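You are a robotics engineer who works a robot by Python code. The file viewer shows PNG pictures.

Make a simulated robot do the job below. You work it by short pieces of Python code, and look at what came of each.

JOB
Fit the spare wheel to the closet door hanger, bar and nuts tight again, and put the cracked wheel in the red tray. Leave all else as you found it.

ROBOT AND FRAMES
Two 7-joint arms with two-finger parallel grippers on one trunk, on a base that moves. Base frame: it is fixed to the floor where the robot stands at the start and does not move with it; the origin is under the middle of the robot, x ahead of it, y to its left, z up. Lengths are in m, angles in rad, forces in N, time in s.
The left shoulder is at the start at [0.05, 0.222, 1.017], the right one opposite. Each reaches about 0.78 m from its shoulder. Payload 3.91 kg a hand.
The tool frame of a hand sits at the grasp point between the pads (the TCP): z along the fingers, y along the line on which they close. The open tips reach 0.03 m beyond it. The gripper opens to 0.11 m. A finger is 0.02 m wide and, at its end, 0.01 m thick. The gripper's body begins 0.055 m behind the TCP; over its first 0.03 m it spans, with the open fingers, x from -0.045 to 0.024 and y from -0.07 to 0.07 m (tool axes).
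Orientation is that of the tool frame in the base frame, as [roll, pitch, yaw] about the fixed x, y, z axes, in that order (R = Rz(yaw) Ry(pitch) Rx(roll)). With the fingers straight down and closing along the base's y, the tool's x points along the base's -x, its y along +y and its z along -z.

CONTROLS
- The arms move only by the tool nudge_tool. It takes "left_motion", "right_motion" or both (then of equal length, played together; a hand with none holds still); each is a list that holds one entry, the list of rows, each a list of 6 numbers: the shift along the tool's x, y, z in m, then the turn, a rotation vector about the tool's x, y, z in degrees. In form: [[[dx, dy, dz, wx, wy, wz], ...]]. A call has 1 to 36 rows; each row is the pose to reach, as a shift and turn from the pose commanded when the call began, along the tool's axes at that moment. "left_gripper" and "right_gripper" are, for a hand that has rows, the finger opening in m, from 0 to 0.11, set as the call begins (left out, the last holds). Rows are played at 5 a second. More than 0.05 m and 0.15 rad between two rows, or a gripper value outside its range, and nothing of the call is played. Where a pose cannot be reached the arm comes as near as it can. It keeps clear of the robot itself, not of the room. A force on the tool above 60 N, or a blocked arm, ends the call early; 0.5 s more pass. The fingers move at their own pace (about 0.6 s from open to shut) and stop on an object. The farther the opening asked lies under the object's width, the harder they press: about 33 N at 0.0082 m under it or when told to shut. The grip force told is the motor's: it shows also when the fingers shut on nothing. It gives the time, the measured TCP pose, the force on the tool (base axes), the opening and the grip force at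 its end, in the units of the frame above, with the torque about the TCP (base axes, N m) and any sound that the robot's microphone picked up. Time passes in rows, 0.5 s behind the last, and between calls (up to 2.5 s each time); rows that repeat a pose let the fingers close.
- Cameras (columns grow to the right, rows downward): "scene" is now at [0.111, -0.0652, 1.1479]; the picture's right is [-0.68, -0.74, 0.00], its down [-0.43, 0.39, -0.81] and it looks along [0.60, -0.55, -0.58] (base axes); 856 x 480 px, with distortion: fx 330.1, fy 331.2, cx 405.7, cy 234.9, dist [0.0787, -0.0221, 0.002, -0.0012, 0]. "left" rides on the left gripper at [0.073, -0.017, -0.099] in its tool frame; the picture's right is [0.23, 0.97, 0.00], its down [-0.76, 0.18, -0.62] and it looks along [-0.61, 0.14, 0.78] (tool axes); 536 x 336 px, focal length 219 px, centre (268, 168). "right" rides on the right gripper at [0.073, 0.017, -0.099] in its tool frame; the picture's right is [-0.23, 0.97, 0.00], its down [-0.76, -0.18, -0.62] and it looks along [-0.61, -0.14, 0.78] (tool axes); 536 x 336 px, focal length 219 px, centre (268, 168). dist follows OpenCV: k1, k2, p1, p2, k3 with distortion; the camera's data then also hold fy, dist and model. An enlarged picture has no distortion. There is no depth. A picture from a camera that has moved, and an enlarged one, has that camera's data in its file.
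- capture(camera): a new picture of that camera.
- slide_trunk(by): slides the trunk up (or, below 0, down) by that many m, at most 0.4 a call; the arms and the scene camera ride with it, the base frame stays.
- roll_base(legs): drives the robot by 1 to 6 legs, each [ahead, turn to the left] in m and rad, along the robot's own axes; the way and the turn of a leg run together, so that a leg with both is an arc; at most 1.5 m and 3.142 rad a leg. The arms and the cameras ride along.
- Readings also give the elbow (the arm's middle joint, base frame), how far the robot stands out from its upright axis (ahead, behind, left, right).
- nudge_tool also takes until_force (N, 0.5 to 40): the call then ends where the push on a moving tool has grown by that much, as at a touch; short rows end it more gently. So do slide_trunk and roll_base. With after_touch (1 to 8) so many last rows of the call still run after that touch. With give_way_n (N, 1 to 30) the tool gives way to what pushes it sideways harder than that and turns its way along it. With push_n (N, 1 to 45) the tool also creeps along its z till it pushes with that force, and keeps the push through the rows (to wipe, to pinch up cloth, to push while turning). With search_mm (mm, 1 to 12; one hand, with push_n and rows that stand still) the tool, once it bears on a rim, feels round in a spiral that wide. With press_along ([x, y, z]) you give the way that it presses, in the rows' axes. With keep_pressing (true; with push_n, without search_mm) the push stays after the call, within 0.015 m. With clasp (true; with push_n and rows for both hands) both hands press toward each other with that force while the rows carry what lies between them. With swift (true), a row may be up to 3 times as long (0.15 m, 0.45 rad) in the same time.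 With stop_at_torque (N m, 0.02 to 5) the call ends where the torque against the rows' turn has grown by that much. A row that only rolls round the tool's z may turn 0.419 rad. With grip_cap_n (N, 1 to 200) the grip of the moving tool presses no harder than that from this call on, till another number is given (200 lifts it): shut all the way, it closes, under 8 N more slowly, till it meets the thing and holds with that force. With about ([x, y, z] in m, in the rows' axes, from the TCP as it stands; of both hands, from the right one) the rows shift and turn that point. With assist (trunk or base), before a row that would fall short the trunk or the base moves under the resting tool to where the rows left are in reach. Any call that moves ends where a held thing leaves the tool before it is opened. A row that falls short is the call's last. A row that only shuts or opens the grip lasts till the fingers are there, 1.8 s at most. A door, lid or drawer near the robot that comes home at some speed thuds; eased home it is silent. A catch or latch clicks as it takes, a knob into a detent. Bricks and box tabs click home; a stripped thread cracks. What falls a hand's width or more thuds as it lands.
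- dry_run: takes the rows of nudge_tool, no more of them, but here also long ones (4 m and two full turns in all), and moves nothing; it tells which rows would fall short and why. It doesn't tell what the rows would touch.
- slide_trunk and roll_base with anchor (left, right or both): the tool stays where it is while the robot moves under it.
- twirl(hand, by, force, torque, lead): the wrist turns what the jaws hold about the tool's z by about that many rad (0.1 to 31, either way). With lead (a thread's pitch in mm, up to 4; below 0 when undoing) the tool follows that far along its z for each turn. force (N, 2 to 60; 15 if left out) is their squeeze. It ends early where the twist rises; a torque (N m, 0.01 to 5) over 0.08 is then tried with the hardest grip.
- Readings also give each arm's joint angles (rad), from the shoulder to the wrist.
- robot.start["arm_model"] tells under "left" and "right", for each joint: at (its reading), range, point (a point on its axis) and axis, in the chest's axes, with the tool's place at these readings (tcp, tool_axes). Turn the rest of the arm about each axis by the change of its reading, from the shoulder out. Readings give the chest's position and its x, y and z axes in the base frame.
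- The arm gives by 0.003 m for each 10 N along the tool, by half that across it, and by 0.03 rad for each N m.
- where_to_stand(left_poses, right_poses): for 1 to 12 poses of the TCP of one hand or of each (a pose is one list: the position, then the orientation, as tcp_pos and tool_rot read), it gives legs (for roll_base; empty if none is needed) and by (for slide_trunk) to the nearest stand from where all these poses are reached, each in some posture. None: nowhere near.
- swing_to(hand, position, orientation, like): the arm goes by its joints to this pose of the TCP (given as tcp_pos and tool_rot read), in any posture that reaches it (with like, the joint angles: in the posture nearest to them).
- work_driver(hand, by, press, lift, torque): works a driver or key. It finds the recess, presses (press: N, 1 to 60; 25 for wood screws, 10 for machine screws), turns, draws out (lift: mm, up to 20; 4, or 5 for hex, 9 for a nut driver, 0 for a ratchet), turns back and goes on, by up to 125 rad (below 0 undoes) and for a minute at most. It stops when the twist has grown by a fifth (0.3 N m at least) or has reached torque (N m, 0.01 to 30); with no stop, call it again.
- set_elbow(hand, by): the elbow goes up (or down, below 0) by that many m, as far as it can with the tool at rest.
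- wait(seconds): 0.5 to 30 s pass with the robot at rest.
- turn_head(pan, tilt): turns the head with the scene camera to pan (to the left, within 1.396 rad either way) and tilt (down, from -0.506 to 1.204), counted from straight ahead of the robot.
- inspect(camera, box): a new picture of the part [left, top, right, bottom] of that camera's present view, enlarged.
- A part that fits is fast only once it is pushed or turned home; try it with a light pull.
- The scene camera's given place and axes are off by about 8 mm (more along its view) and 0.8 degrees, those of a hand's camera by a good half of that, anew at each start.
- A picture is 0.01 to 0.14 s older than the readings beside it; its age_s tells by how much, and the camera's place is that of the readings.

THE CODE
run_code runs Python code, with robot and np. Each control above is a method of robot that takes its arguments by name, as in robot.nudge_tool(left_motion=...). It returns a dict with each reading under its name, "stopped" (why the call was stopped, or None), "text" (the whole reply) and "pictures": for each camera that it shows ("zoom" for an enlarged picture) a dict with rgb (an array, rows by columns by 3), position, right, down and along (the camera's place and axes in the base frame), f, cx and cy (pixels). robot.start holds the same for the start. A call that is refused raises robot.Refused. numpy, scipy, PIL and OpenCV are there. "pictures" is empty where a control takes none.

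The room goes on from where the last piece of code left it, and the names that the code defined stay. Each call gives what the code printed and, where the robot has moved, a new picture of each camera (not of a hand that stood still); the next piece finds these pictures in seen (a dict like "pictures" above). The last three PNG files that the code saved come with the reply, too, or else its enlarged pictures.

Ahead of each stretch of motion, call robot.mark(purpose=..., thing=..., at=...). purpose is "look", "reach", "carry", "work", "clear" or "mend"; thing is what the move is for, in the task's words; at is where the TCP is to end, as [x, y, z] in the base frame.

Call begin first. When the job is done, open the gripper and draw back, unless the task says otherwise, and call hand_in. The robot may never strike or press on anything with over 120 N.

Request:
begin()

```text
The code runs in /workdir/runs/start0.
time_s: 0.0
left_tcp_pos: [0.4022, -0.0339, 0.9893]
left_tool_rot: [-3.142, 0.0, -3.141]
left_ft_force: [-0.9, 0.1, 0.4]
left_wrist_torque: [0.03, -0.02, 0.03]
left_opening: 0.1101
left_finger_force: 0.1
left_joint angles: [1.672, 0.058, -1.145, 1.454, 1.627, -2.011, 1.429]
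left_elbow: [0.3452, 0.2199, 1.0553]
right_tcp_pos: [0.3241, -0.3342, 1.0168]
right_tool_rot: [-3.141, 0.001, -3.142]
right_ft_force: [-0.1, -0.3, -0.1]
right_wrist_torque: [-0.03, 0.0, 0.02]
right_opening: 0.11
right_finger_force: 0.1
right_joint angles: [-0.07, 2.068, 0.461, 1.995, -0.963, 1.674, -2.55]
right_elbow: [0.0754, -0.4806, 1.1661]
trunk travel left (down, up): [-0.259, 0.223]
robot x, y, heading: [-0.0004, -0.0025, 0.004]
stands out: [0.447, 0.293, 0.293, 0.553]
chest position: [-0.0009, 0.0003, 1.0176]
chest axes: [[1.0, 0.0, 0.0], [0.0, 1.0, 0.0], [0.0, 0.0, 1.0]]
head pan, tilt: [-0.744, 0.618]
at 0 s; pictures: scene, right, left
```

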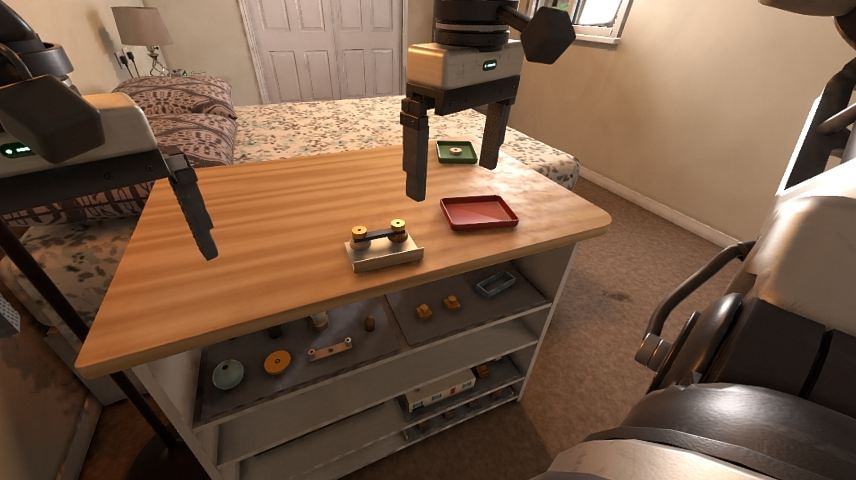

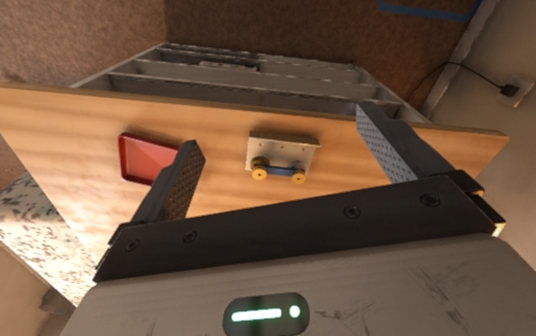

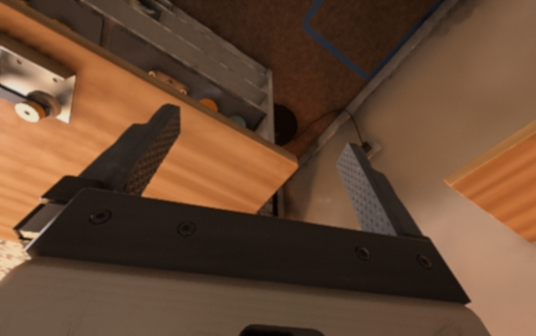

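```python
from PIL import Image
import cv2
print(robot.start.keys())
for k,v in robot.start['pictures'].items():
    print(k,{a:(b if a!='rgb' else b.shape) for a,b in v.items()})
r1=robot.inspect(camera='scene',box=[335,205,435,280])
r2=robot.inspect(camera='scene',box=[420,125,500,175])
r3=robot.inspect(camera='right',box=[235,120,335,195])
for r in (r1,r2,r3):
    print({a:(b if a!='rgb' else b.shape) for a,b in r['pictures']['zoom'].items()})
print(r1['text'])
```

```text
dict_keys(['stopped', 'text', 'time_s', 'left_tcp_pos', 'left_tool_rot', 'left_ft_force', 'left_wrist_torque', 'left_opening', 'left_finger_force', 'left_joint angles', 'left_elbow', 'right_tcp_pos', 'right_tool_rot', 'right_ft_force', 'right_wrist_torque', 'right_opening', 'right_finger_force', 'right_joint angles', 'right_elbow', 'trunk travel left (down, up)', 'robot x, y, heading', 'stands out', 'chest position', 'chest axes', 'head pan, tilt', 'pictures', 'arm_model'])
scene {'position': array([ 0.111 , -0.0652,  1.1479]), 'right': array([-0.6763, -0.7366,  0.    ]), 'down': array([-0.4269,  0.392 , -0.8149]), 'along': array([ 0.6003, -0.5512, -0.5795]), 'f': 330.1, 'cx': 405.7, 'cy': 234.9, 'fy': 331.2, 'dist': array([ 0.0787, -0.0221,  0.002 , -0.0012,  0.    ]), 'model': 'radial', 'age_s': 0.07, 'rgb': (480, 856, 3)}
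right {'position': array([ 0.2509, -0.3169,  1.1143]), 'right': array([ 2.258e-01,  9.742e-01, -7.000e-04]), 'down': array([ 0.7629, -0.1764,  0.6219]), 'along': array([ 0.6057, -0.141 , -0.7831]), 'f': 219.2, 'cx': 268.0, 'cy': 168.0, 'age_s': 0.064, 'rgb': (336, 536, 3)}
left {'position': array([ 0.3292, -0.0506,  1.0885]), 'right': array([-2.264e-01,  9.740e-01, -2.000e-04]), 'down': array([0.7617, 0.1772, 0.6233]), 'along': array([ 0.607,  0.141, -0.782]), 'f': 219.2, 'cx': 268.0, 'cy': 168.0, 'age_s': 0.065, 'rgb': (336, 536, 3)}
{'position': array([ 0.111 , -0.0652,  1.1479]), 'right': array([-0.6763, -0.7366,  0.    ]), 'down': array([-0.4269,  0.392 , -0.8149]), 'along': array([ 0.6003, -0.5512, -0.5795]), 'f': 2117.3, 'cx': 559.7, 'cy': 191.2, 'age_s': 0.07, 'rgb': (479, 856, 3)}
{'position': array([ 0.111 , -0.0652,  1.1479]), 'right': array([-0.6763, -0.7366,  0.    ]), 'down': array([-0.4269,  0.392 , -0.8149]), 'along': array([ 0.6003, -0.5512, -0.5795]), 'f': 3194.8, 'cx': -94.2, 'cy': 1053.3, 'age_s': 0.07, 'rgb': (479, 856, 3)}
{'position': array([ 0.2509, -0.3169,  1.1143]), 'right': array([ 2.258e-01,  9.742e-01, -7.000e-04]), 'down': array([ 0.7629, -0.1764,  0.6219]), 'along': array([ 0.6057, -0.141 , -0.7831]), 'f': 982.2, 'cx': 191.8, 'cy': 215.0, 'age_s': 0.064, 'rgb': (336, 536, 3)}
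6.41 times; it has an f, cx and cy of its own
at 0 s; pictures: 002_zoom.png, 003_zoom.png, 004_zoom.png
```

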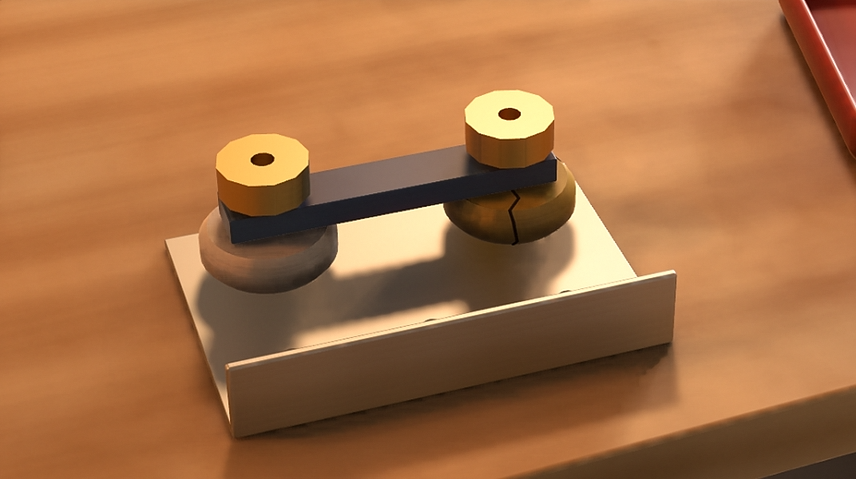

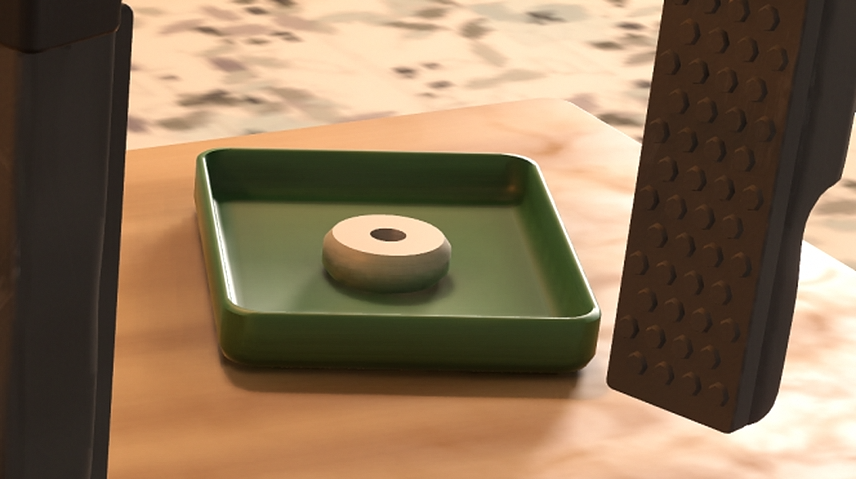

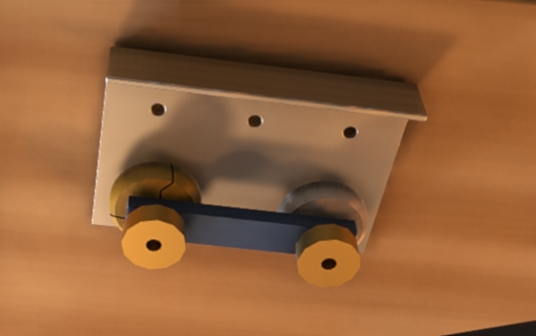

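```python
from scipy.spatial.transform import Rotation as Rot
def ray(c,u,v):
    if 'dist' in c:
        K=np.array([[c['f'],0,c['cx']],[0,c['fy'],c['cy']],[0,0,1]])
        x,y=cv2.undistortPoints(np.array([[[u,v]]],float),K,np.array(c['dist']))[0,0]
    else:
        x,y=(u-c['cx'])/c['f'],(v-c['cy'])/c['f']
    d=x*c['right']+y*c['down']+c['along']
    return np.array(c['position'],float),d/np.linalg.norm(d)
def tri(rays):
    A=np.zeros((3,3));b=np.zeros(3)
    for p,d in rays:
        M=np.eye(3)-np.outer(d,d);A+=M;b+=M@p
    X=np.linalg.solve(A,b)
    return X,[float(np.linalg.norm(np.cross(X-p,d))) for p,d in rays]
def onz(c,u,v,z):
    p,d=ray(c,u,v);return p+d*(z-p[2])/d[2]
def proj(c,X):
    d=np.array(X)-c['position'];z=d@c['along']
    return np.array([c['cx']+c['f']*(d@c['right'])/z,c['cy']+c['f']*(d@c['down'])/z])
np.set_printoptions(precision=4,suppress=True)
S1=r1['pictures']['zoom'];S2=r2['pictures']['zoom'];R1=r3['pictures']['zoom']
pts={'nutL':((262,159),(328.5,264)),'nutR':((509.5,114),(153.5,245)),'flTL':((227,365),(426,119)),'flTR':((675,271),(106,78)),'flBL':((234,437),(417,84)),'flBR':((671,341),(112,46))}
for k,(a,b) in pts.items():
    print(k,tri([ray(S1,*a),ray(R1,*b)]))
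r4=robot.inspect(camera='left',box=[0,35,130,135]);L1=r4['pictures']['zoom']
r5=robot.inspect(camera='scene',box=[430,180,530,245]);S3=r5['pictures']['zoom']
r6=robot.inspect(camera='right',box=[100,120,210,195]);R2=r6['pictures']['zoom']
```

```text
nutL (array([ 0.5091, -0.3224,  0.8264]), [0.00015277642197437127, 0.00015277642197437724])
nutR (array([ 0.4836, -0.3869,  0.8254]), [0.0014425935394321307, 0.0014425935394321685])
flTL (array([ 0.4637, -0.2773,  0.8079]), [0.0003941651239797977, 0.00039416512397979543])
flTR (array([ 0.42  , -0.3889,  0.8052]), [0.0013160985576574156, 0.0013160985576573271])
flBL (array([ 0.4627, -0.2764,  0.7851]), [0.0005458002126228891, 0.000545800212623082])
flBR (array([ 0.42  , -0.3883,  0.7815]), [0.0014114616010462223, 0.001411461601046327])
at 0 s; pictures: 005_zoom.png, 006_zoom.png, 007_zoom.png
```

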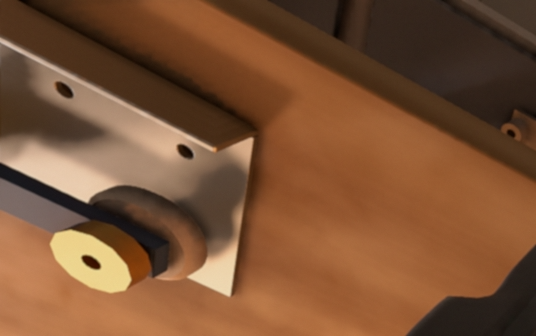

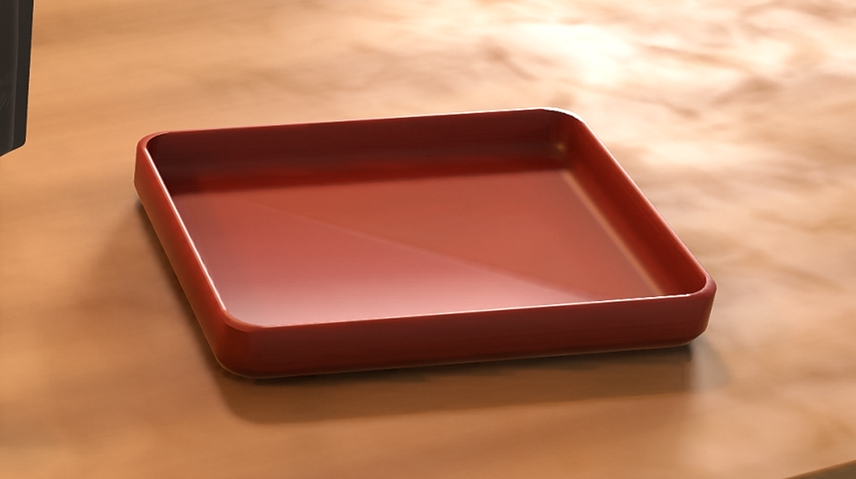

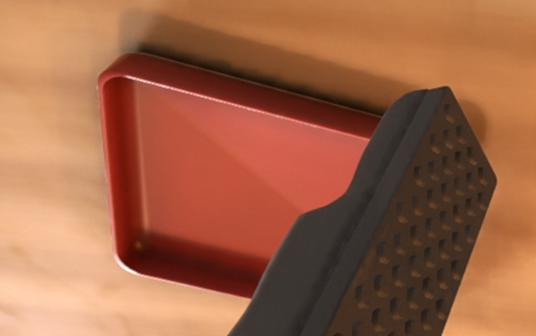

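```python
print('nutL',tri([ray(S1,262,159),ray(R1,328.5,264),ray(L1,91.5,262)]))
print('nutL R-L',tri([ray(R1,328.5,264),ray(L1,91.5,262)]))
print('nutL S-L',tri([ray(S1,262,159),ray(L1,91.5,262)]))
print('flTL',tri([ray(S1,227,365),ray(R1,426,119),ray(L1,216,149)]))
print('flBL',tri([ray(S1,234,437),ray(R1,417,84),ray(L1,257,131)]))
print('farL',tri([ray(S1,165,239),ray(L1,232,295)]))
zt=0.783
for n,c,uv,z in [('spare',S2,(388,234),zt+0.016),('sp l',S2,(322,255),zt+.009),('sp r',S2,(452,255),zt+.009),('g1',S2,(195,150),zt+.018),('g2',S2,(530,155),zt+.018),('g3',S2,(603,318),zt+.018),('g4',S2,(222,312),zt+.018),
  ('r1',S3,(135,135),zt+.018),('r2',S3,(570,105),zt+.018),('r3',S3,(722,292),zt+.018),('r4',S3,(228,332),zt+.018),
  ('plate farL',S1,(165,239),zt+.002),('plate farR',R1,(92,224),zt+.002),
  ('nutL l',S1,(216,160),.826),('nutL r',S1,(309,160),.826),('whl l',S1,(199,245),.80),('whl r',S1,(338,245),.80),('barc L',S1,(231,222),.814),('barc R',S1,(557,159),.814)]:
    print(n,onz(c,*uv,z))
S0=robot.start['pictures']['scene']
for uv in [(76,366),(611,218),(480,137),(160,172)]:
    print('table',onz(S0,*uv,zt))
print(robot.start['arm_model'])
```

```text
nutL (array([ 0.5133, -0.3234,  0.8241]), [0.0015843998901115919, 0.0017570874339506747, 0.002549277541067993])
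nutL R-L (array([ 0.5137, -0.3227,  0.8246]), [0.0020248042111327487, 0.0020248042111327543])
nutL S-L (array([ 0.52  , -0.3298,  0.8182]), [0.0007853424632213244, 0.0007853424632213753])
flTL (array([ 0.4661, -0.2778,  0.8065]), [0.0005846726152936559, 0.0016253492975121524, 0.001840840471511291])
flBL (array([ 0.4652, -0.2771,  0.7841]), [0.0005634731897545657, 0.002119642812167237, 0.0026172949825242])
farL (array([ 0.5502, -0.3134,  0.7815]), [6.144367544832583e-06, 6.144367544789801e-06])
spare [ 0.6832 -0.7836  0.799 ]
sp l [ 0.697  -0.7707  0.792 ]
sp r [ 0.6709 -0.7991  0.792 ]
g1 [ 0.7666 -0.7893  0.801 ]
g2 [ 0.6934 -0.8626  0.801 ]
g3 [ 0.5986 -0.7752  0.801 ]
g4 [ 0.6729 -0.7006  0.801 ]
r1 [ 0.52   -0.5403  0.801 ]
r2 [ 0.4453 -0.6485  0.801 ]
r3 [ 0.359  -0.5915  0.801 ]
r4 [ 0.4341 -0.4819  0.801 ]
plate farL [ 0.546 -0.311  0.785]
plate farR [ 0.5007 -0.4193  0.785 ]
nutL l [ 0.5174 -0.3133  0.826 ]
nutL r [ 0.5005 -0.3317  0.826 ]
whl l [ 0.5194 -0.3062  0.8   ]
whl r [ 0.4937 -0.3342  0.8   ]
barc L [ 0.5057 -0.3086  0.814 ]
barc R [ 0.4688 -0.3927  0.814 ]
table [0.5569 0.0535 0.783 ]
table [ 0.254  -0.7556  0.783 ]
table [ 0.7267 -0.9556  0.783 ]
table [ 1.0997 -0.1462  0.783 ]
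{'left': {'at': [1.67203, 0.05777, -1.14494, 1.45316, 1.62752, -2.0101, 1.42995], 'range': [[-1.15192, 2.96706], [-0.40143, 2.56563], [-2.56563, 2.56563], [0.03491, 2.51327], [-2.86234, 2.86234], [-2.00713, 2.00713], [-3.00197, 3.00197]], 'point': [[0.05, 0.1578, 0.0], [0.05, 0.2222, 0.0], [0.1387, 0.2274, 0.009], [0.3458, 0.2212, 0.0384], [0.3772, 0.1419, 0.0786], [0.4021, -0.0336, 0.1619], [0.4021, -0.0336, 0.1069]], 'axis': [[0.0, -1.0, 0.0], [-0.1011, 0.0, 0.9949], [-0.9932, -0.0578, -0.1009], [0.1158, -0.4124, -0.9036], [-0.1271, 0.8961, -0.4253], [-0.9901, -0.1405, -0.0001], [-0.0001, 0.0, 1.0]], 'slides': [False, False, False, False, False, False, False], 'tcp': [0.4021, -0.0335, -0.0281], 'tool_axes': [[-1.0, -0.0001, -0.0001], [-0.0001, 1.0, 0.0], [0.0001, 0.0, -1.0]]}, 'right': {'at': [-0.06964, 2.06752, 0.46042, 1.99509, -0.96307, 1.67377, -2.54993], 'range': [[-1.15192, 2.96706], [-0.40143, 2.56563], [-2.56563, 2.56563], [0.03491, 2.51327], [-2.86234, 2.86234], [-2.00713, 2.00713], [-3.00197, 3.00197]], 'point': [[0.05, -0.1578, 0.0], [0.05, -0.2222, 0.0], [0.053, -0.3007, 0.0424], [0.0783, -0.4796, 0.148], [0.1626, -0.4428, 0.1689], [0.3242, -0.3341, 0.189], [0.3242, -0.3341, 0.134]], 'axis': [[0.0, -1.0, 0.0], [-0.9976, 0.0, 0.0696], [0.0332, -0.8791, 0.4754], [-0.3885, 0.4269, 0.8166], [0.8256, 0.5549, 0.1026], [-0.5578, 0.83, 0.0], [-0.0001, -0.0001, -1.0]], 'slides': [False, False, False, False, False, False, False], 'tcp': [0.3242, -0.3341, -0.001], 'tool_axes': [[-1.0, -0.0001, 0.0001], [-0.0001, 1.0, -0.0001], [-0.0001, -0.0001, -1.0]]}}
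at 0 s; pictures: none, as the robot has not moved
```

```python
R0=robot.start['pictures']['right'];L0=robot.start['pictures']['left']
th=np.radians(-21.5);nv=np.array([np.cos(th),np.sin(th),0]);uv_=np.array([-np.sin(th),np.cos(th),0]);ez=np.array([0,0,1.])
def nu(p): return np.array([p@nv,p@uv_,p[2]])
print('cab RB',nu(onz(S0,520,401,0)),nu(onz(R0,163,43,0)),'LB',nu(onz(R0,358,64,0)),nu(onz(L0,272,69,0)))
print('edge',nu(onz(R0,0,88,zt)),nu(onz(R0,508,136,zt)),nu(onz(L0,298,165,zt)),nu(onz(S0,76,366,zt)),nu(onz(S0,600,226,zt)))
print('other table',onz(L0,447,182,zt),onz(L0,535,125,zt),onz(L0,535,242,zt))
AM=robot.start['arm_model']
def fk(side,q):
    m=AM[side];R=np.eye(3);t=np.zeros(3);P=[]
    for i in range(7):
        p=np.array(m['point'][i]);a=np.array(m['axis'][i]);a=a/np.linalg.norm(a)
        P.append(R@p+t)
        Ri=Rot.from_rotvec(a*(q[i]-m['at'][i])).as_matrix()
        t=R@(p-Ri@p)+t;R=R@Ri
    return R@np.array(m['tcp'])+t,R@np.array(m['tool_axes']).T,np.array(P)
for q4 in [0.035,0.2,0.3,0.5,0.7,1.0]:
    q=np.array(AM['right']['at']);q[3]=q4;_,_,P=fk('right',q);print(q4,np.linalg.norm(P[5]-P[1]))
def Rdown(ang,tilt=0):
    # tool x (camera side) at angle ang (deg, from n toward u); tilt: fingers lean toward +x
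    a=np.radians(ang);x=np.cos(a)*nv+np.sin(a)*uv_;t=np.radians(tilt)
    z=-ez*np.cos(t)+x*np.sin(t);x2=x*np.cos(t)+ez*np.sin(t)
    return np.column_stack([x2,np.cross(z,x2),z])
def rpy(R): return list(Rot.from_matrix(R).as_euler('xyz'))
def pose(p,R): return [float(v) for v in list(p)+rpy(R)]
nutL=np.array([0.512,-0.323,0.825]);nutR=np.array([0.486,-0.388,0.825]);spare=np.array([0.685,-0.786,0.79]);red=np.array([0.44,-0.566,0.79]);flL=np.array([0.466,-0.2778,0.797])
RL=Rdown(-90,60);pL=flL-0.02*uv_-0.03*RL[:,2]
for tl in (0,10,20,30):
    w=robot.where_to_stand(left_poses=[pose(pL,RL)],right_poses=[pose(nutL+.02*ez,Rdown(-90)),pose(nutL+.02*ez,Rdown(0)),pose(nutR+.02*ez,Rdown(-90)),pose(red+.03*ez,Rdown(-90)),pose(spare-.03*Rdown(0,tl)[:,2],Rdown(0,tl))])
    print(tl,w['text'])
```

```text
cab RB [ 0.5679 -0.6149  0.    ] [ 0.5886 -0.6427  0.    ] LB [0.5433 0.254  0.    ] [0.5418 0.2457 0.    ]
edge [ 0.5177 -0.5839  0.783 ] [0.4789 0.2353 0.783 ] [0.4897 0.2514 0.783 ] [0.4986 0.2538 0.783 ] [ 0.499  -0.5672  0.783 ]
other table [0.5229 0.3394 0.783 ] [0.3906 0.386  0.783 ] [0.6435 0.6905 0.783 ]
0.035 0.5861521810048436
0.2 0.5866153048090487
0.3 0.5849535171127104
0.5 0.577252710907259
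0.7 0.563785844440217
1.0 0.5330842453597682
0 legs: [[0.0, -1.107], [0.3354, 0.0], [0.0, 1.368]]
by: 0.1
10 legs: [[0.0, -1.107], [0.3354, 0.0], [0.0, 1.368]]
by: 0.1
20 legs: [[0.0, -0.983], [0.2704, 0.0], [0.0, 1.244]]
by: 0.0
30 legs: [[0.0, -0.983], [0.2704, 0.0], [0.0, 1.244]]
by: 0.0
at 0 s; pictures: scene
```

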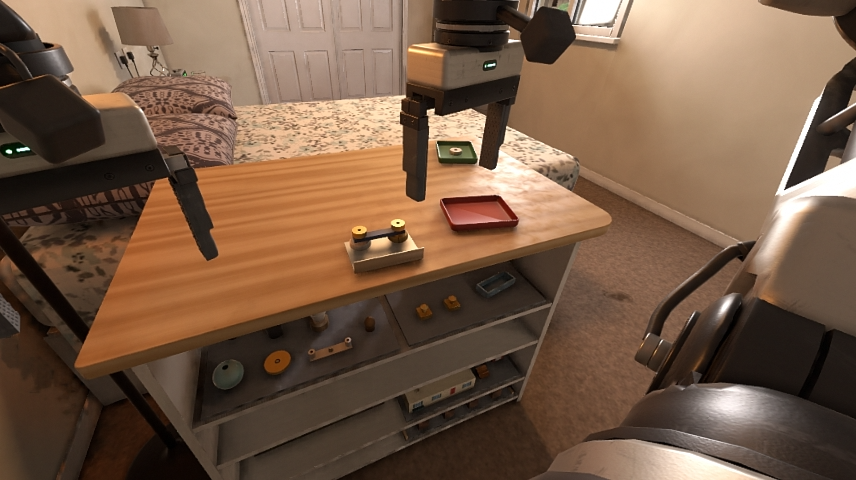

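```python
from scipy.optimize import least_squares
def ik(side,p,R,base,hd,cz,q0=None,w=0.003):
    Rb=Rot.from_euler('z',hd).as_matrix();pc=Rb.T@(np.array(p)-np.array([base[0],base[1],cz]));Rc=Rb.T@R
    rg=np.array(AM[side]['range']);q0=np.clip(np.array(AM[side]['at'] if q0 is None else q0),rg[:,0]+.01,rg[:,1]-.01)
    def f(q):
        a,b,_=fk(side,q);return np.r_[a-pc,0.2*Rot.from_matrix(b@Rc.T).as_rotvec(),w*(q-q0)*np.array([1,1,1,.3,.5,.5,.05])]
    s=least_squares(f,q0,bounds=(rg[:,0],rg[:,1]));P=fk(side,s.x)[2]
    return s.x,np.linalg.norm(s.fun[:6]),np.linalg.norm(P[5]-P[1]),Rb@P[3]+np.array([base[0],base[1],cz])
qr0=np.array(AM['right']['at']);qr0[6]=0.5
for nb,ub,h in [(0.205,-0.25,35),(0.205,-0.29,35),(0.205,-0.27,42)]:
    b=nb*nv+ub*uv_;hd=th+np.radians(h);print('---',b,np.degrees(hd))
    for cz in (1.0176,):
        for n,s,p,R in [('L',"left",pL,RL),('nutL-90','right',nutL+.02*ez,Rdown(-90)),('nutL0','right',nutL+.02*ez,Rdown(0)),('nutR-90','right',nutR+.02*ez,Rdown(-90)),('red','right',red+.03*ez,Rdown(0)),('spare','right',spare+.03*ez,Rdown(0)),('spare10','right',spare-.03*Rdown(0,10)[:,2],Rdown(0,10))]:
            q,e,d,el=ik(s,p,R,b,hd,cz,qr0 if s=='right' else None);print(n,q.round(2),round(e,4),round(d,3),el.round(2))
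```

```text
--- [ 0.0991 -0.3077  0.    ] 13.499999999999996
L [ 1.09  0.41 -1.27  1.54  2.11 -1.24  1.87] 0.0 0.448 [0.32 0.08 0.89]
nutL-90 [-0.94  2.57  0.83  1.89 -0.98  1.03  3.  ] 0.0459 0.374 [ 0.44 -0.61  1.16]
nutL0 [-1.15  2.57  1.13  1.94 -1.3   1.27  1.86] 0.0015 0.364 [ 0.47 -0.6   1.12]
nutR-90 [-0.67  2.57  0.53  2.11 -0.92  0.87  3.  ] 0.0261 0.323 [ 0.4  -0.62  1.21]
red [-0.02  2.02 -0.22  2.41 -1.43  1.09  1.37] 0.0001 0.247 [ 0.28 -0.77  1.14]
spare [-1.09  2.19  0.36  0.78 -0.77  1.27  0.13] 0.0001 0.557 [ 0.42 -0.71  1.08]
spare10 [-0.85  2.06  0.29  1.1  -1.04  1.04  0.33] 0.0001 0.52 [ 0.38 -0.74  1.1 ]
--- [ 0.0845 -0.345   0.    ] 13.499999999999996
L [ 1.1   0.46 -1.25  1.47  2.16 -1.32  1.79] 0.0 0.461 [0.3  0.05 0.9 ]
nutL-90 [-1.12  2.57  1.03  1.77 -1.06  1.13  3.  ] 0.0588 0.401 [ 0.45 -0.64  1.12]
nutL0 [-1.15  2.57  1.14  1.91 -1.3   1.19  1.83] 0.0296 0.371 [ 0.45 -0.64  1.12]
nutR-90 [-0.81  2.57  0.69  1.99 -0.94  0.96  3.  ] 0.0372 0.352 [ 0.41 -0.65  1.18]
red [-0.4   1.96  0.23  2.38 -1.46  1.18  1.52] 0.0 0.256 [ 0.31 -0.8   1.12]
spare [-1.1   2.25  0.38  0.82 -0.76  1.25  0.22] 0.0001 0.553 [ 0.41 -0.73  1.09]
spare10 [-0.89  2.13  0.32  1.14 -1.02  1.02  0.42] 0.0001 0.515 [ 0.38 -0.76  1.11]
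--- [ 0.0918 -0.3263  0.    ] 20.5
L [ 1.12  0.25 -1.26  1.36  2.12 -1.36  1.78] 0.0 0.481 [0.29 0.04 0.89]
nutL-90 [-0.8   2.57  0.64  1.94 -0.87  0.94  3.  ] 0.0431 0.365 [ 0.45 -0.59  1.18]
nutL0 [-0.94  2.57  0.87  1.98 -1.18  1.1   1.86] 0.0001 0.354 [ 0.47 -0.58  1.16]
nutR-90 [-0.56  2.57  0.37  2.16 -0.86  0.81  3.  ] 0.0262 0.31 [ 0.41 -0.61  1.22]
red [-0.49  1.19  0.63  2.48 -1.71  1.89  1.41] 0.0001 0.229 [ 0.28 -0.79  0.92]
spare [-0.85  1.99  0.27  0.94 -0.96  1.26  0.24] 0.0001 0.54 [ 0.41 -0.73  1.09]
spare10 [-0.53  1.81  0.18  1.22 -1.32  1.16  0.45] 0.0 0.503 [ 0.37 -0.77  1.07]
at 0 s; pictures: none, as the robot has not moved
```

```python
def ikm(side,p,R,base,hd,cz):
    rg=np.array(AM[side]['range'])
    q0=np.array([0.6,0.9,0.8,1.6,-1.6,1.3,0.5]) if side=='right' else np.array([1.0,0.5,-1.2,1.5,1.8,-1.2,1.5])
    return ik(side,p,R,base,hd,cz,q0)
for nb,ub,h in [(0.205,-0.17,33),(0.205,-0.21,30)]:
    b=nb*nv+ub*uv_;hd=th+np.radians(h)
    for cz in (1.0176,1.08):
        print('---',b,np.degrees(hd),cz)
        for n,s,p,R in [('L',"left",pL,RL),('nutL-45','right',nutL+.02*ez,Rdown(-45)),('nutR0','right',nutR+.02*ez,Rdown(0)),('red','right',red+.03*ez,Rdown(0)),('spare','right',spare+.03*ez,Rdown(0)),('spare10','right',spare-.03*Rdown(0,10)[:,2],Rdown(0,10))]:
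            q,e,d,el=ikm(s,p,R,b,hd,cz);print(n,q.round(2),round(e,4),round(d,3),el.round(2))
            if s=='right': q,e,d,el=ik(s,p,R,b,hd,cz,qr0);print('     ',q.round(2),round(e,4),round(d,3),el.round(2))
```

```text
--- [ 0.1284 -0.2333  0.    ] 11.5 1.0176
L [ 1.    0.3  -1.22  1.65  1.91 -1.14  2.08] 0.0 0.426 [0.36 0.11 0.87]
nutL-45 [ 1.07  0.73 -0.93  2.15 -1.74  2.01  2.62] 0.0002 0.314 [ 0.46 -0.58  0.92]
      [-0.76  2.57  0.68  2.15 -1.13  0.96  2.48] 0.0001 0.314 [ 0.44 -0.55  1.19]
nutR0 [ 0.89  0.96 -0.73  2.32 -1.68  2.01  1.76] 0.0002 0.27 [ 0.42 -0.64  0.91]
      [-0.58  2.35  0.49  2.32 -1.22  0.99  1.64] 0.0 0.27 [ 0.39 -0.61  1.19]
red [-0.52  1.05  0.76  2.39 -1.77  2.01  1.04] 0.0001 0.252 [ 0.22 -0.71  0.89]
      [-0.54  1.06  0.77  2.39 -1.77  2.    1.04] 0.0001 0.252 [ 0.22 -0.71  0.9 ]
spare [ 1.18  0.87  0.03  0.5  -2.86  1.8  -0.2 ] 0.0002 0.577 [ 0.45 -0.63  0.96]
      [-1.15  2.24  0.05  0.58 -0.39  1.27 -0.15] 0.0039 0.572 [ 0.44 -0.63  1.07]
spare10 [ 0.83  0.85  0.29  0.93 -2.8   1.83 -0.13] 0.0001 0.541 [ 0.42 -0.63  0.9 ]
      [-0.89  2.01  0.28  0.93 -0.95  1.08  0.1 ] 0.0001 0.541 [ 0.39 -0.68  1.09]
--- [ 0.1284 -0.2333  0.    ] 11.5 1.08
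L [ 0.91  0.29 -1.28  1.55  1.89 -1.11  1.93] 0.0 0.446 [0.35 0.11 0.91]
nutL-45 [ 0.79  0.68 -0.83  2.14 -2.    2.01  2.5 ] 0.0001 0.317 [ 0.43 -0.58  0.92]
      [-0.97  2.57  0.68  2.14 -1.36  0.89  2.62] 0.0001 0.317 [ 0.47 -0.55  1.21]
nutR0 [ 0.57  0.87 -0.6   2.31 -1.97  2.01  1.62] 0.0001 0.273 [ 0.38 -0.63  0.92]
      [-0.8   2.39  0.46  2.31 -1.45  0.85  1.78] 0.0 0.273 [ 0.43 -0.6   1.22]
red [-0.45  0.82  0.57  2.36 -2.08  2.01  0.87] 0.0 0.261 [ 0.2  -0.68  0.9 ]
      [-0.12  2.19 -0.6   2.36 -1.55  0.64  1.19] 0.0001 0.261 [ 0.31 -0.68  1.24]
spare [ 1.09  0.84  0.08  0.41 -2.86  1.65 -0.21] 0.0003 0.581 [ 0.45 -0.62  1.01]
      [ 1.09  0.88 -0.14  0.42 -2.64  1.63 -0.16] 0.0005 0.581 [ 0.44 -0.63  1.01]
spare10 [ 0.71  0.81  0.33  0.89 -2.79  1.69 -0.14] 0.0 0.546 [ 0.41 -0.63  0.94]
      [ 0.68  1.04 -0.15  0.89 -2.27  1.55  0.06] 0.0002 0.546 [ 0.38 -0.67  0.97]
--- [ 0.1138 -0.2705  0.    ] 8.499999999999996 1.0176
L [ 0.99  0.45 -1.18  1.68  1.98 -1.18  2.02] 0.0 0.42 [0.35 0.1  0.87]
nutL-45 [ 1.14  0.53 -1.01  1.98 -1.8   2.01  2.6 ] 0.0001 0.354 [ 0.46 -0.58  0.92]
      [-1.13  2.57  1.12  1.98 -1.3   1.25  2.59] 0.0002 0.354 [ 0.45 -0.59  1.12]
nutR0 [ 1.05  0.76 -0.91  2.18 -1.73  2.01  1.79] 0.0002 0.306 [ 0.43 -0.64  0.92]
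      [-0.71  2.57  0.63  2.18 -1.11  0.93  1.63] 0.0 0.306 [ 0.4  -0.61  1.2 ]
red [-0.05  1.12  0.23  2.37 -1.78  2.01  1.21] 0.0 0.258 [ 0.25 -0.75  0.89]
      [-0.02  2.02 -0.23  2.37 -1.41  1.09  1.23] 0.0001 0.258 [ 0.26 -0.75  1.14]
spare [ 1.2   0.74 -0.03  0.54 -2.86  1.82 -0.11] 0.0002 0.575 [ 0.44 -0.65  0.96]
      [-1.15  2.38  0.03  0.66 -0.33  1.22 -0.07] 0.0064 0.567 [ 0.43 -0.66  1.09]
spare10 [ 0.91  0.72  0.2   0.96 -2.86  1.85 -0.06] 0.0001 0.538 [ 0.41 -0.65  0.9 ]
      [-0.99  2.16  0.34  0.96 -0.89  1.04  0.18] 0.0001 0.538 [ 0.38 -0.7   1.1 ]
--- [ 0.1138 -0.2705  0.    ] 8.499999999999996 1.08
L [ 0.91  0.43 -1.24  1.58  1.95 -1.14  1.86] 0.0 0.441 [0.34 0.1  0.91]
nutL-45 [ 0.9   0.49 -0.94  1.97 -2.05  2.01  2.49] 0.0001 0.357 [ 0.43 -0.58  0.92]
      [-1.15  2.57  0.94  2.03 -1.41  1.02  2.61] 0.0164 0.344 [ 0.46 -0.59  1.17]
nutR0 [ 0.77  0.71 -0.82  2.17 -1.99  2.01  1.67] 0.0002 0.308 [ 0.4  -0.64  0.92]
      [-0.93  2.57  0.63  2.17 -1.36  0.85  1.78] 0.0001 0.308 [ 0.43 -0.6   1.22]
red [-0.16  0.9   0.2   2.33 -2.08  2.01  1.05] 0.0 0.267 [ 0.22 -0.72  0.9 ]
      [-0.29  1.86 -0.14  2.33 -1.67  1.06  1.34] 0.0001 0.267 [ 0.28 -0.76  1.15]
spare [ 1.12  0.72  0.02  0.46 -2.86  1.67 -0.12] 0.0002 0.579 [ 0.43 -0.65  1.  ]
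      [-1.15  2.35  0.    0.86 -0.35  0.97 -0.04] 0.0233 0.549 [ 0.42 -0.66  1.15]
spare10 [ 0.8   0.68  0.25  0.92 -2.86  1.71 -0.07] 0.0001 0.543 [ 0.4  -0.65  0.94]
      [-1.15  2.24  0.21  0.92 -0.64  0.87  0.09] 0.0003 0.542 [ 0.41 -0.69  1.14]
at 0 s; pictures: none, as the robot has not moved
```

```python
b=0.185*nv-0.14*uv_;hd=th+np.radians(33)
x0,y0,h0=robot.start['robot x, y, heading']
a=np.arctan2(b[1]-y0,b[0]-x0);d=np.hypot(b[1]-y0,b[0]-x0)
end=Rot.from_euler('z',hd).apply(robot.start['right_tcp_pos'])+b
robot.mark(purpose='reach',thing='closet door hanger',at=[float(v) for v in end])
st=robot.roll_base(legs=[[0,float(a-h0)],[float(d),0],[0,float(hd-a)]])
print(st['text'])
```

```text
time_s: 7.4
left_tcp_pos: [0.5226, -0.1465, 0.9898]
left_tool_rot: [3.142, 0.001, -2.94]
left_ft_force: [0.5, -0.9, -0.2]
left_wrist_torque: [0.0, 0.02, -0.03]
left_opening: 0.1101
left_finger_force: 0.0
left_joint angles: [1.672, 0.058, -1.145, 1.452, 1.627, -2.011, 1.429]
left_elbow: [0.4171, 0.0916, 1.0561]
right_tcp_pos: [0.5045, -0.4578, 1.0167]
right_tool_rot: [-3.141, 0.0, -2.94]
right_ft_force: [0.2, -1.1, 0.5]
right_wrist_torque: [-0.01, 0.0, -0.01]
right_opening: 0.11
right_finger_force: 0.0
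right_joint angles: [-0.068, 2.066, 0.461, 1.997, -0.963, 1.676, -2.55]
right_elbow: [0.2945, -0.6504, 1.1645]
trunk travel left (down, up): [-0.259, 0.223]
robot x, y, heading: [0.1232, -0.1963, 0.203]
stands out: [0.447, 0.293, 0.293, 0.554]
chest position: [0.1215, -0.1948, 1.0178]
chest axes: [[0.9795, 0.2016, 0.0001], [-0.2016, 0.9795, 0.0001], [-0.0001, -0.0001, 1.0]]
head pan, tilt: [-0.744, 0.618]
at 7 s; pictures: scene, right, left
```

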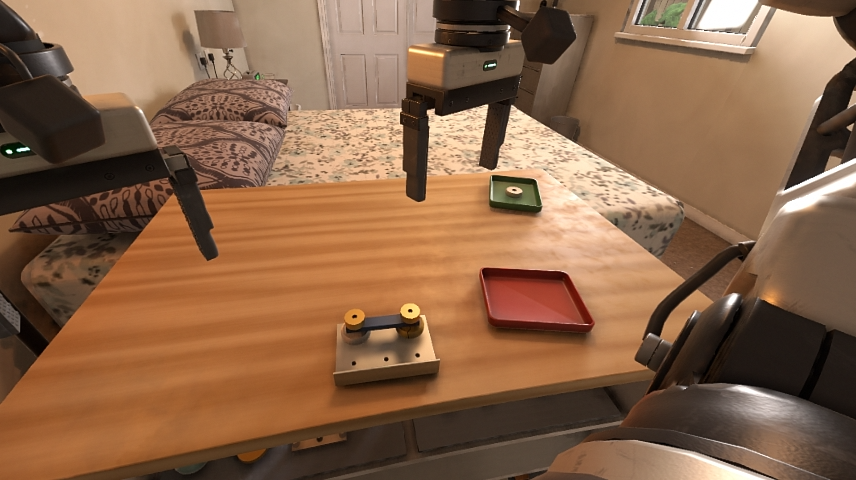

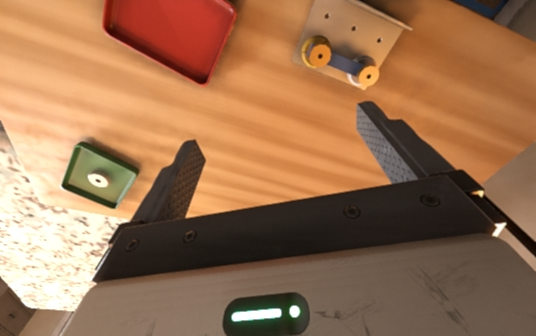

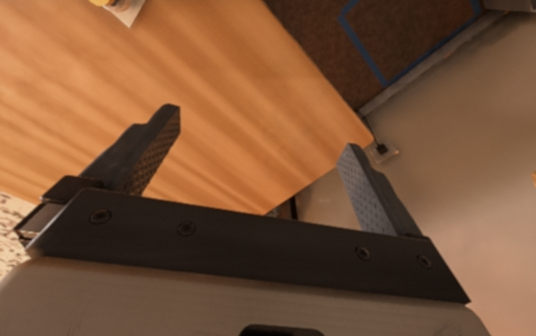

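```python
ST0=robot.start;ST1=st;V1=dict(seen)
def zoom(cam,box): return robot.inspect(camera=cam,box=[int(v) for v in box])['pictures']['zoom']
S4=zoom('scene',[320,295,455,392]);R3=zoom('right',[280,0,420,95]);R4=zoom('right',[50,135,150,215])
```

```text
at 7 s; pictures: 015_zoom.png, 016_zoom.png, 017_zoom.png
```

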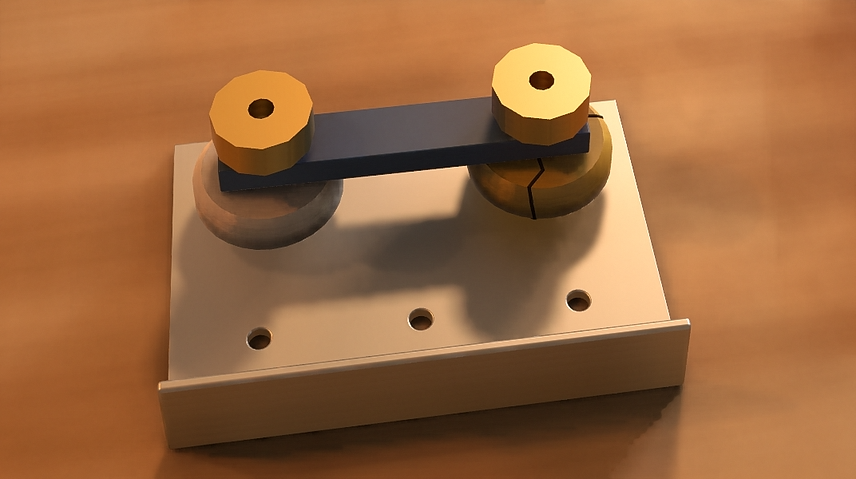

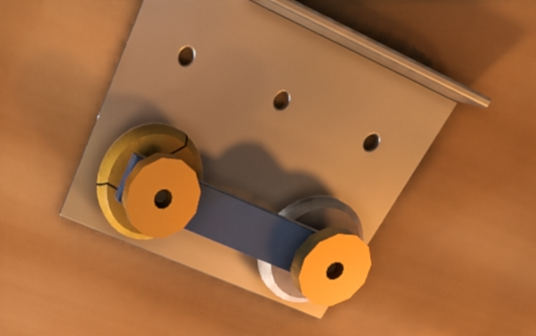

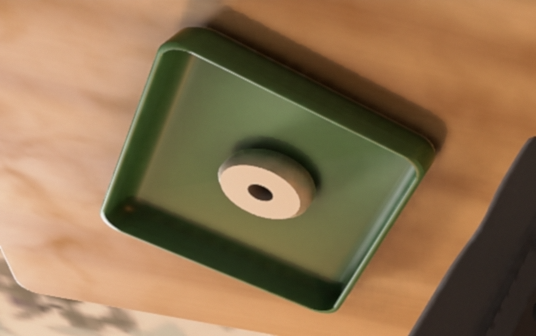

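```python
S5=zoom('scene',[470,165,560,220]);S6=zoom('scene',[470,258,605,342]);L2=zoom('left',[70,0,160,56])
```

```text
at 7 s; pictures: 018_zoom.png, 019_zoom.png, 020_zoom.png
```

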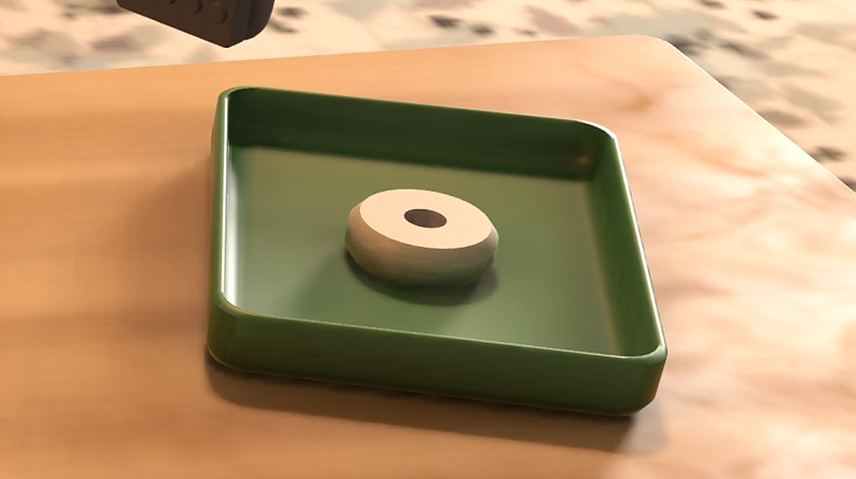

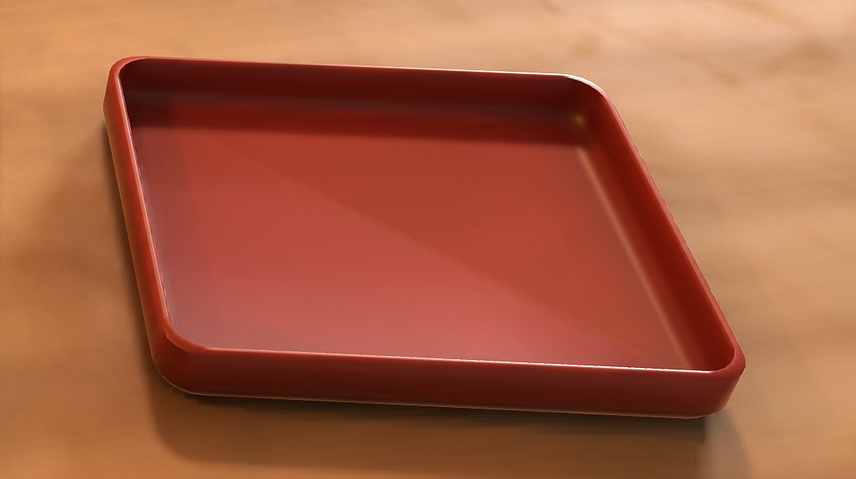

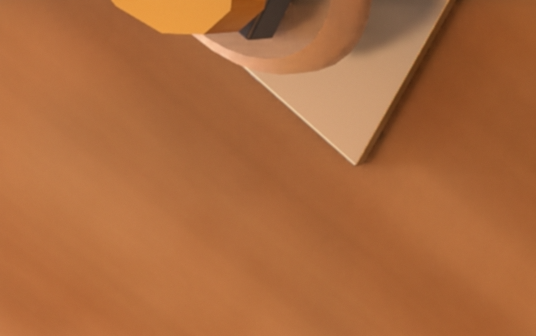

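```python
OBS=[]
def ob(cam,c,vid,**kw):
    for k,uv in kw.items(): OBS.append((cam,c,vid,k,np.array(uv,float)))
ob('scene',S1,'s0',nutL=(262,159),nutR=(509.5,114),flTL=(227,365),flTR=(675,271),flBL=(234,437),flBR=(671,341),farL=(165,239))
ob('scene',S2,'s0',spare=(388,234.5))
ob('right',R1,'r0',nutL=(328.5,264),nutR=(153.5,245),flTL=(426,119),flTR=(106,78),flBL=(417,84),flBR=(112,46),farR=(92,224),h1=(350,132),h2=(255,121),h3=(158,109.5))
ob('left',L1,'l0',nutL=(91.5,262),flTL=(216,149),flBL=(257,131),farL=(232,295),h1=(185,151),h2=(64.5,89.5))
ob('scene',S4,'s1',nutL=(261,108.5),nutR=(541.5,80),flTL=(159,384),flTR=(690,321),flBL=(168,449),flBR=(683,385),farL=(174.5,145),farR=(616,100),h1=(259,338),h2=(421,319),h3=(579,300))
ob('scene',S5,'s1',spare=(425.5,218))
ob('right',R3,'r1',nutL=(335,270.5),nutR=(163,198.5),flTL=(489,104),farL=(321,319),farR=(60,214),h1=(372,142),h2=(282,100),h3=(187,56))
ob('right',R4,'r1',spare=(260,192))
ob('left',L2,'l1',farL=(356,164))
CAMS=['scene','right','left'];CE={k:np.zeros(6) for k in CAMS}
def corr(c,e):
    B=np.column_stack([c['right'],c['down'],c['along']]);B2=B@Rot.from_rotvec(e[3:]).as_matrix()
    d={k:v for k,v in c.items()};d['position']=c['position']+B@e[:3];d['right'],d['down'],d['along']=B2.T;return d
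def cc(cam,c): return corr(c,CE[cam])
PRI=[]
def bundle(verbose=True):
    names=sorted({o[3] for o in OBS});vids=sorted({o[2] for o in OBS})
    X0=[tri([ray(cc(o[0],o[1]),*o[4]) for o in OBS if o[3]==n])[0] if sum(o[3]==n for o in OBS)>1 else INIT[n] for n in names]
    x0=np.r_[np.concatenate([CE[k] for k in CAMS]),np.zeros(6*len(vids)),np.concatenate(X0)]
    def un(x):
        return ({k:x[6*i:6*i+6] for i,k in enumerate(CAMS)},{k:x[18+6*i:24+6*i] for i,k in enumerate(vids)},{n:x[18+6*len(vids)+3*i:21+6*len(vids)+3*i] for i,n in enumerate(names)})
    def f(x):
        E,V,X=un(x);r=[]
        for cam,c,vid,n,uv in OBS: r+=list((proj(corr(c,E[cam]+V[vid]),X[n])-uv)/max(1.0,0.0002*c['f']/np.linalg.norm(X[n]-c['position'])))
        for k in CAMS:
            s=1 if k=='scene' else .55;r+=list(E[k]/(s*np.array([.005,.005,.008,.009,.009,.009])))
        for k in vids: r+=list(V[k]/np.array([.0003]*3+[.0007]*3))
        for g in PRI: r+=list(np.atleast_1d(g(X)))
        return np.array(r)
    s=least_squares(f,x0,x_scale=0.001);E,V,X=un(s.x);cov=np.linalg.inv(s.jac.T@s.jac);sd=un(np.sqrt(np.diag(cov)))
    CE.update(E)
    if verbose:
        print('chi2',2*s.cost,'dof',len(s.fun)-len(s.x),'max',np.abs(s.fun).max())
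        for k in CAMS: print(k,E[k],sd[0][k])
        for n in names: print(n,X[n],nu(X[n]),sd[2][n])
    return X
INIT={}
PRI+=[lambda X:(X['nutL'][2]-X['nutR'][2])/.0002,lambda X:(X['flTL'][2]-X['flTR'][2])/.0003,lambda X:(np.array([X[k][2] for k in('h1','h2','h3','farL')])-X['farR'][2])/.0003]
X=bundle()
```

```text
chi2 37.8110504728473 dof 62 max 2.349154022004507
scene [-0.0016  0.0027 -0.0005  0.0061 -0.0017 -0.0211] [0.0023 0.0024 0.0027 0.003  0.0027 0.0028]
right [-0.002   0.002  -0.002  -0.001  -0.0037  0.0068] [0.0021 0.002  0.0028 0.0033 0.0029 0.0027]
left [ 0.0013 -0.0003  0.0032 -0.0013  0.0019 -0.0003] [0.0018 0.002  0.0028 0.0038 0.0034 0.0036]
farL [ 0.5531 -0.3116  0.7785] [ 0.6288 -0.0872  0.7785] [0.002  0.0019 0.0027]
farR [ 0.5073 -0.4266  0.7785] [ 0.6283 -0.2109  0.7785] [0.0022 0.0022 0.0027]
flBL [ 0.471  -0.2789  0.7765] [ 0.5405 -0.0869  0.7765] [0.0021 0.0019 0.0027]
flBR [ 0.4254 -0.3931  0.7761] [ 0.5399 -0.2098  0.7761] [0.0023 0.0022 0.0028]
flTL [ 0.4725 -0.2798  0.7993] [ 0.5421 -0.0872  0.7993] [0.002  0.0019 0.0026]
flTR [ 0.4265 -0.3941  0.7993] [ 0.5413 -0.2103  0.7993] [0.0022 0.0021 0.0027]
h1 [ 0.486  -0.3084  0.7786] [ 0.5652 -0.1088  0.7786] [0.0021 0.0019 0.0027]
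h2 [ 0.4713 -0.3455  0.7785] [ 0.5651 -0.1487  0.7785] [0.0021 0.002  0.0027]
h3 [ 0.4565 -0.3827  0.7786] [ 0.565  -0.1887  0.7786] [0.0022 0.0021 0.0027]
nutL [ 0.5217 -0.3269  0.8163] [ 0.6052 -0.1129  0.8163] [0.002  0.0019 0.0027]
nutR [ 0.495  -0.3937  0.8163] [ 0.6049 -0.1849  0.8163] [0.0021 0.0021 0.0027]
spare [ 0.7135 -0.8073  0.7905] [ 0.9598 -0.4896  0.7905] [0.0043 0.0054 0.0044]
at 7 s; pictures: none, as the robot has not moved
```

```python
G1=zoom('scene',[370,0,600,210]);G2=zoom('scene',[0,0,260,270]);G3=zoom('scene',[385,120,525,210])
```

```text
at 7 s; pictures: 021_zoom.png, 022_zoom.png, 023_zoom.png
```

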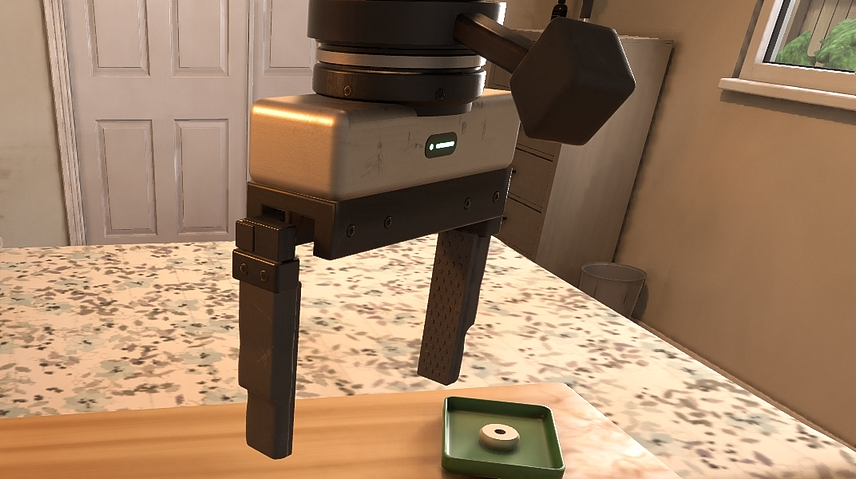

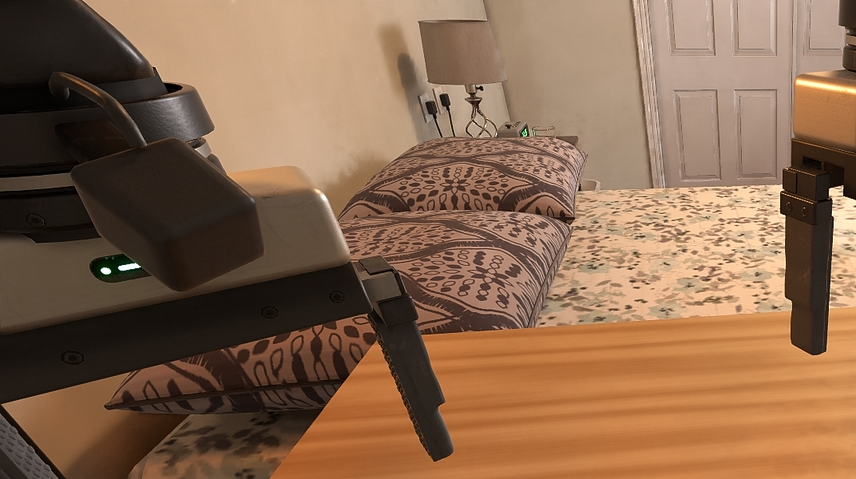

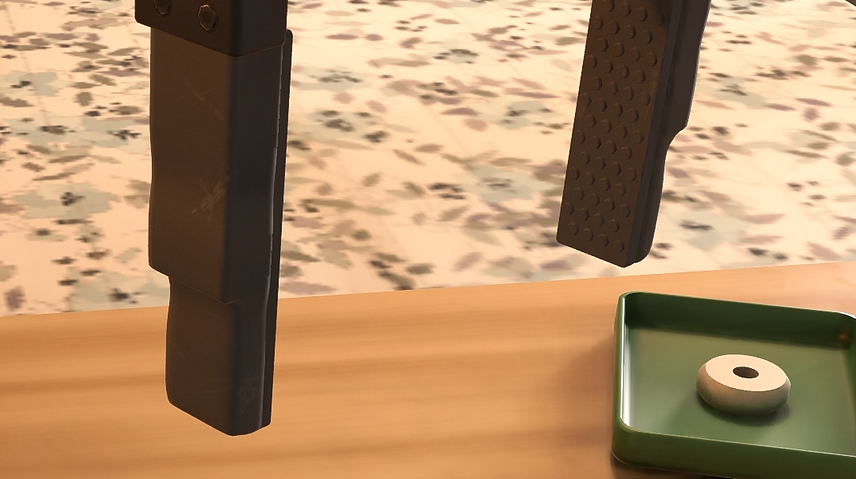

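```python
def tcp(s,side): return np.array(s[side+'_tcp_pos'],float),Rot.from_euler('xyz',s[side+'_tool_rot']).as_matrix()
def show(c,name,pts=(),scale=2,cam=None,lines=()):
    im=cv2.resize(np.ascontiguousarray(c['rgb']),None,fx=scale,fy=scale,interpolation=cv2.INTER_CUBIC);c2=cc(cam,c) if cam else c
    for P in pts:
        q=(proj(c2,P)+.5)*scale-.5;cv2.drawMarker(im,(int(round(q[0])),int(round(q[1]))),(0,255,0),cv2.MARKER_CROSS,9,1)
    for Ls in lines:
        q=np.array([(proj(c2,P)+.5)*scale-.5 for P in Ls]);cv2.polylines(im,[np.round(q*16).astype(np.int32)],False,(0,255,255),1,cv2.LINE_AA,4)
    Image.fromarray(im).save(name)
def pads(s,side):
    p,R=tcp(s,side);w=s[side+'_opening']/2
    return [p+R@np.array([x,y,.03]) for y in(-w,w) for x in(-.01,.01)]
F1=zoom('right',[160,80,400,200]);F2=zoom('left',[136,80,376,200])
show(F1,'a.png',pads(st,'right'),cam='right');show(F2,'b.png',pads(st,'left'),cam='left');show(G3,'c.png',pads(st,'right'),1,cam='scene')
for c,cam,sd in((F1,'right','right'),(F2,'left','left'),(G3,'scene','right')): print([proj(cc(cam,c),P).round(1) for P in pads(st,sd)],c['f'])
```

```text
[array([ 93.5, 209.1]), array([ 66.4, 157.9]), array([435.2, 139.5]), array([435.7,  75.8])] 489.7
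[array([100.3, 151.8]), array([99.5, 87. ]), array([452.5, 220.2]), array([481. , 168.1])] 489.7
[array([576.9, 224.6]), array([649.6, 252.2]), array([226.5, 367.7]), array([299.7, 405.5])] 1776.8
at 7 s; pictures: a.png, b.png, c.png
```

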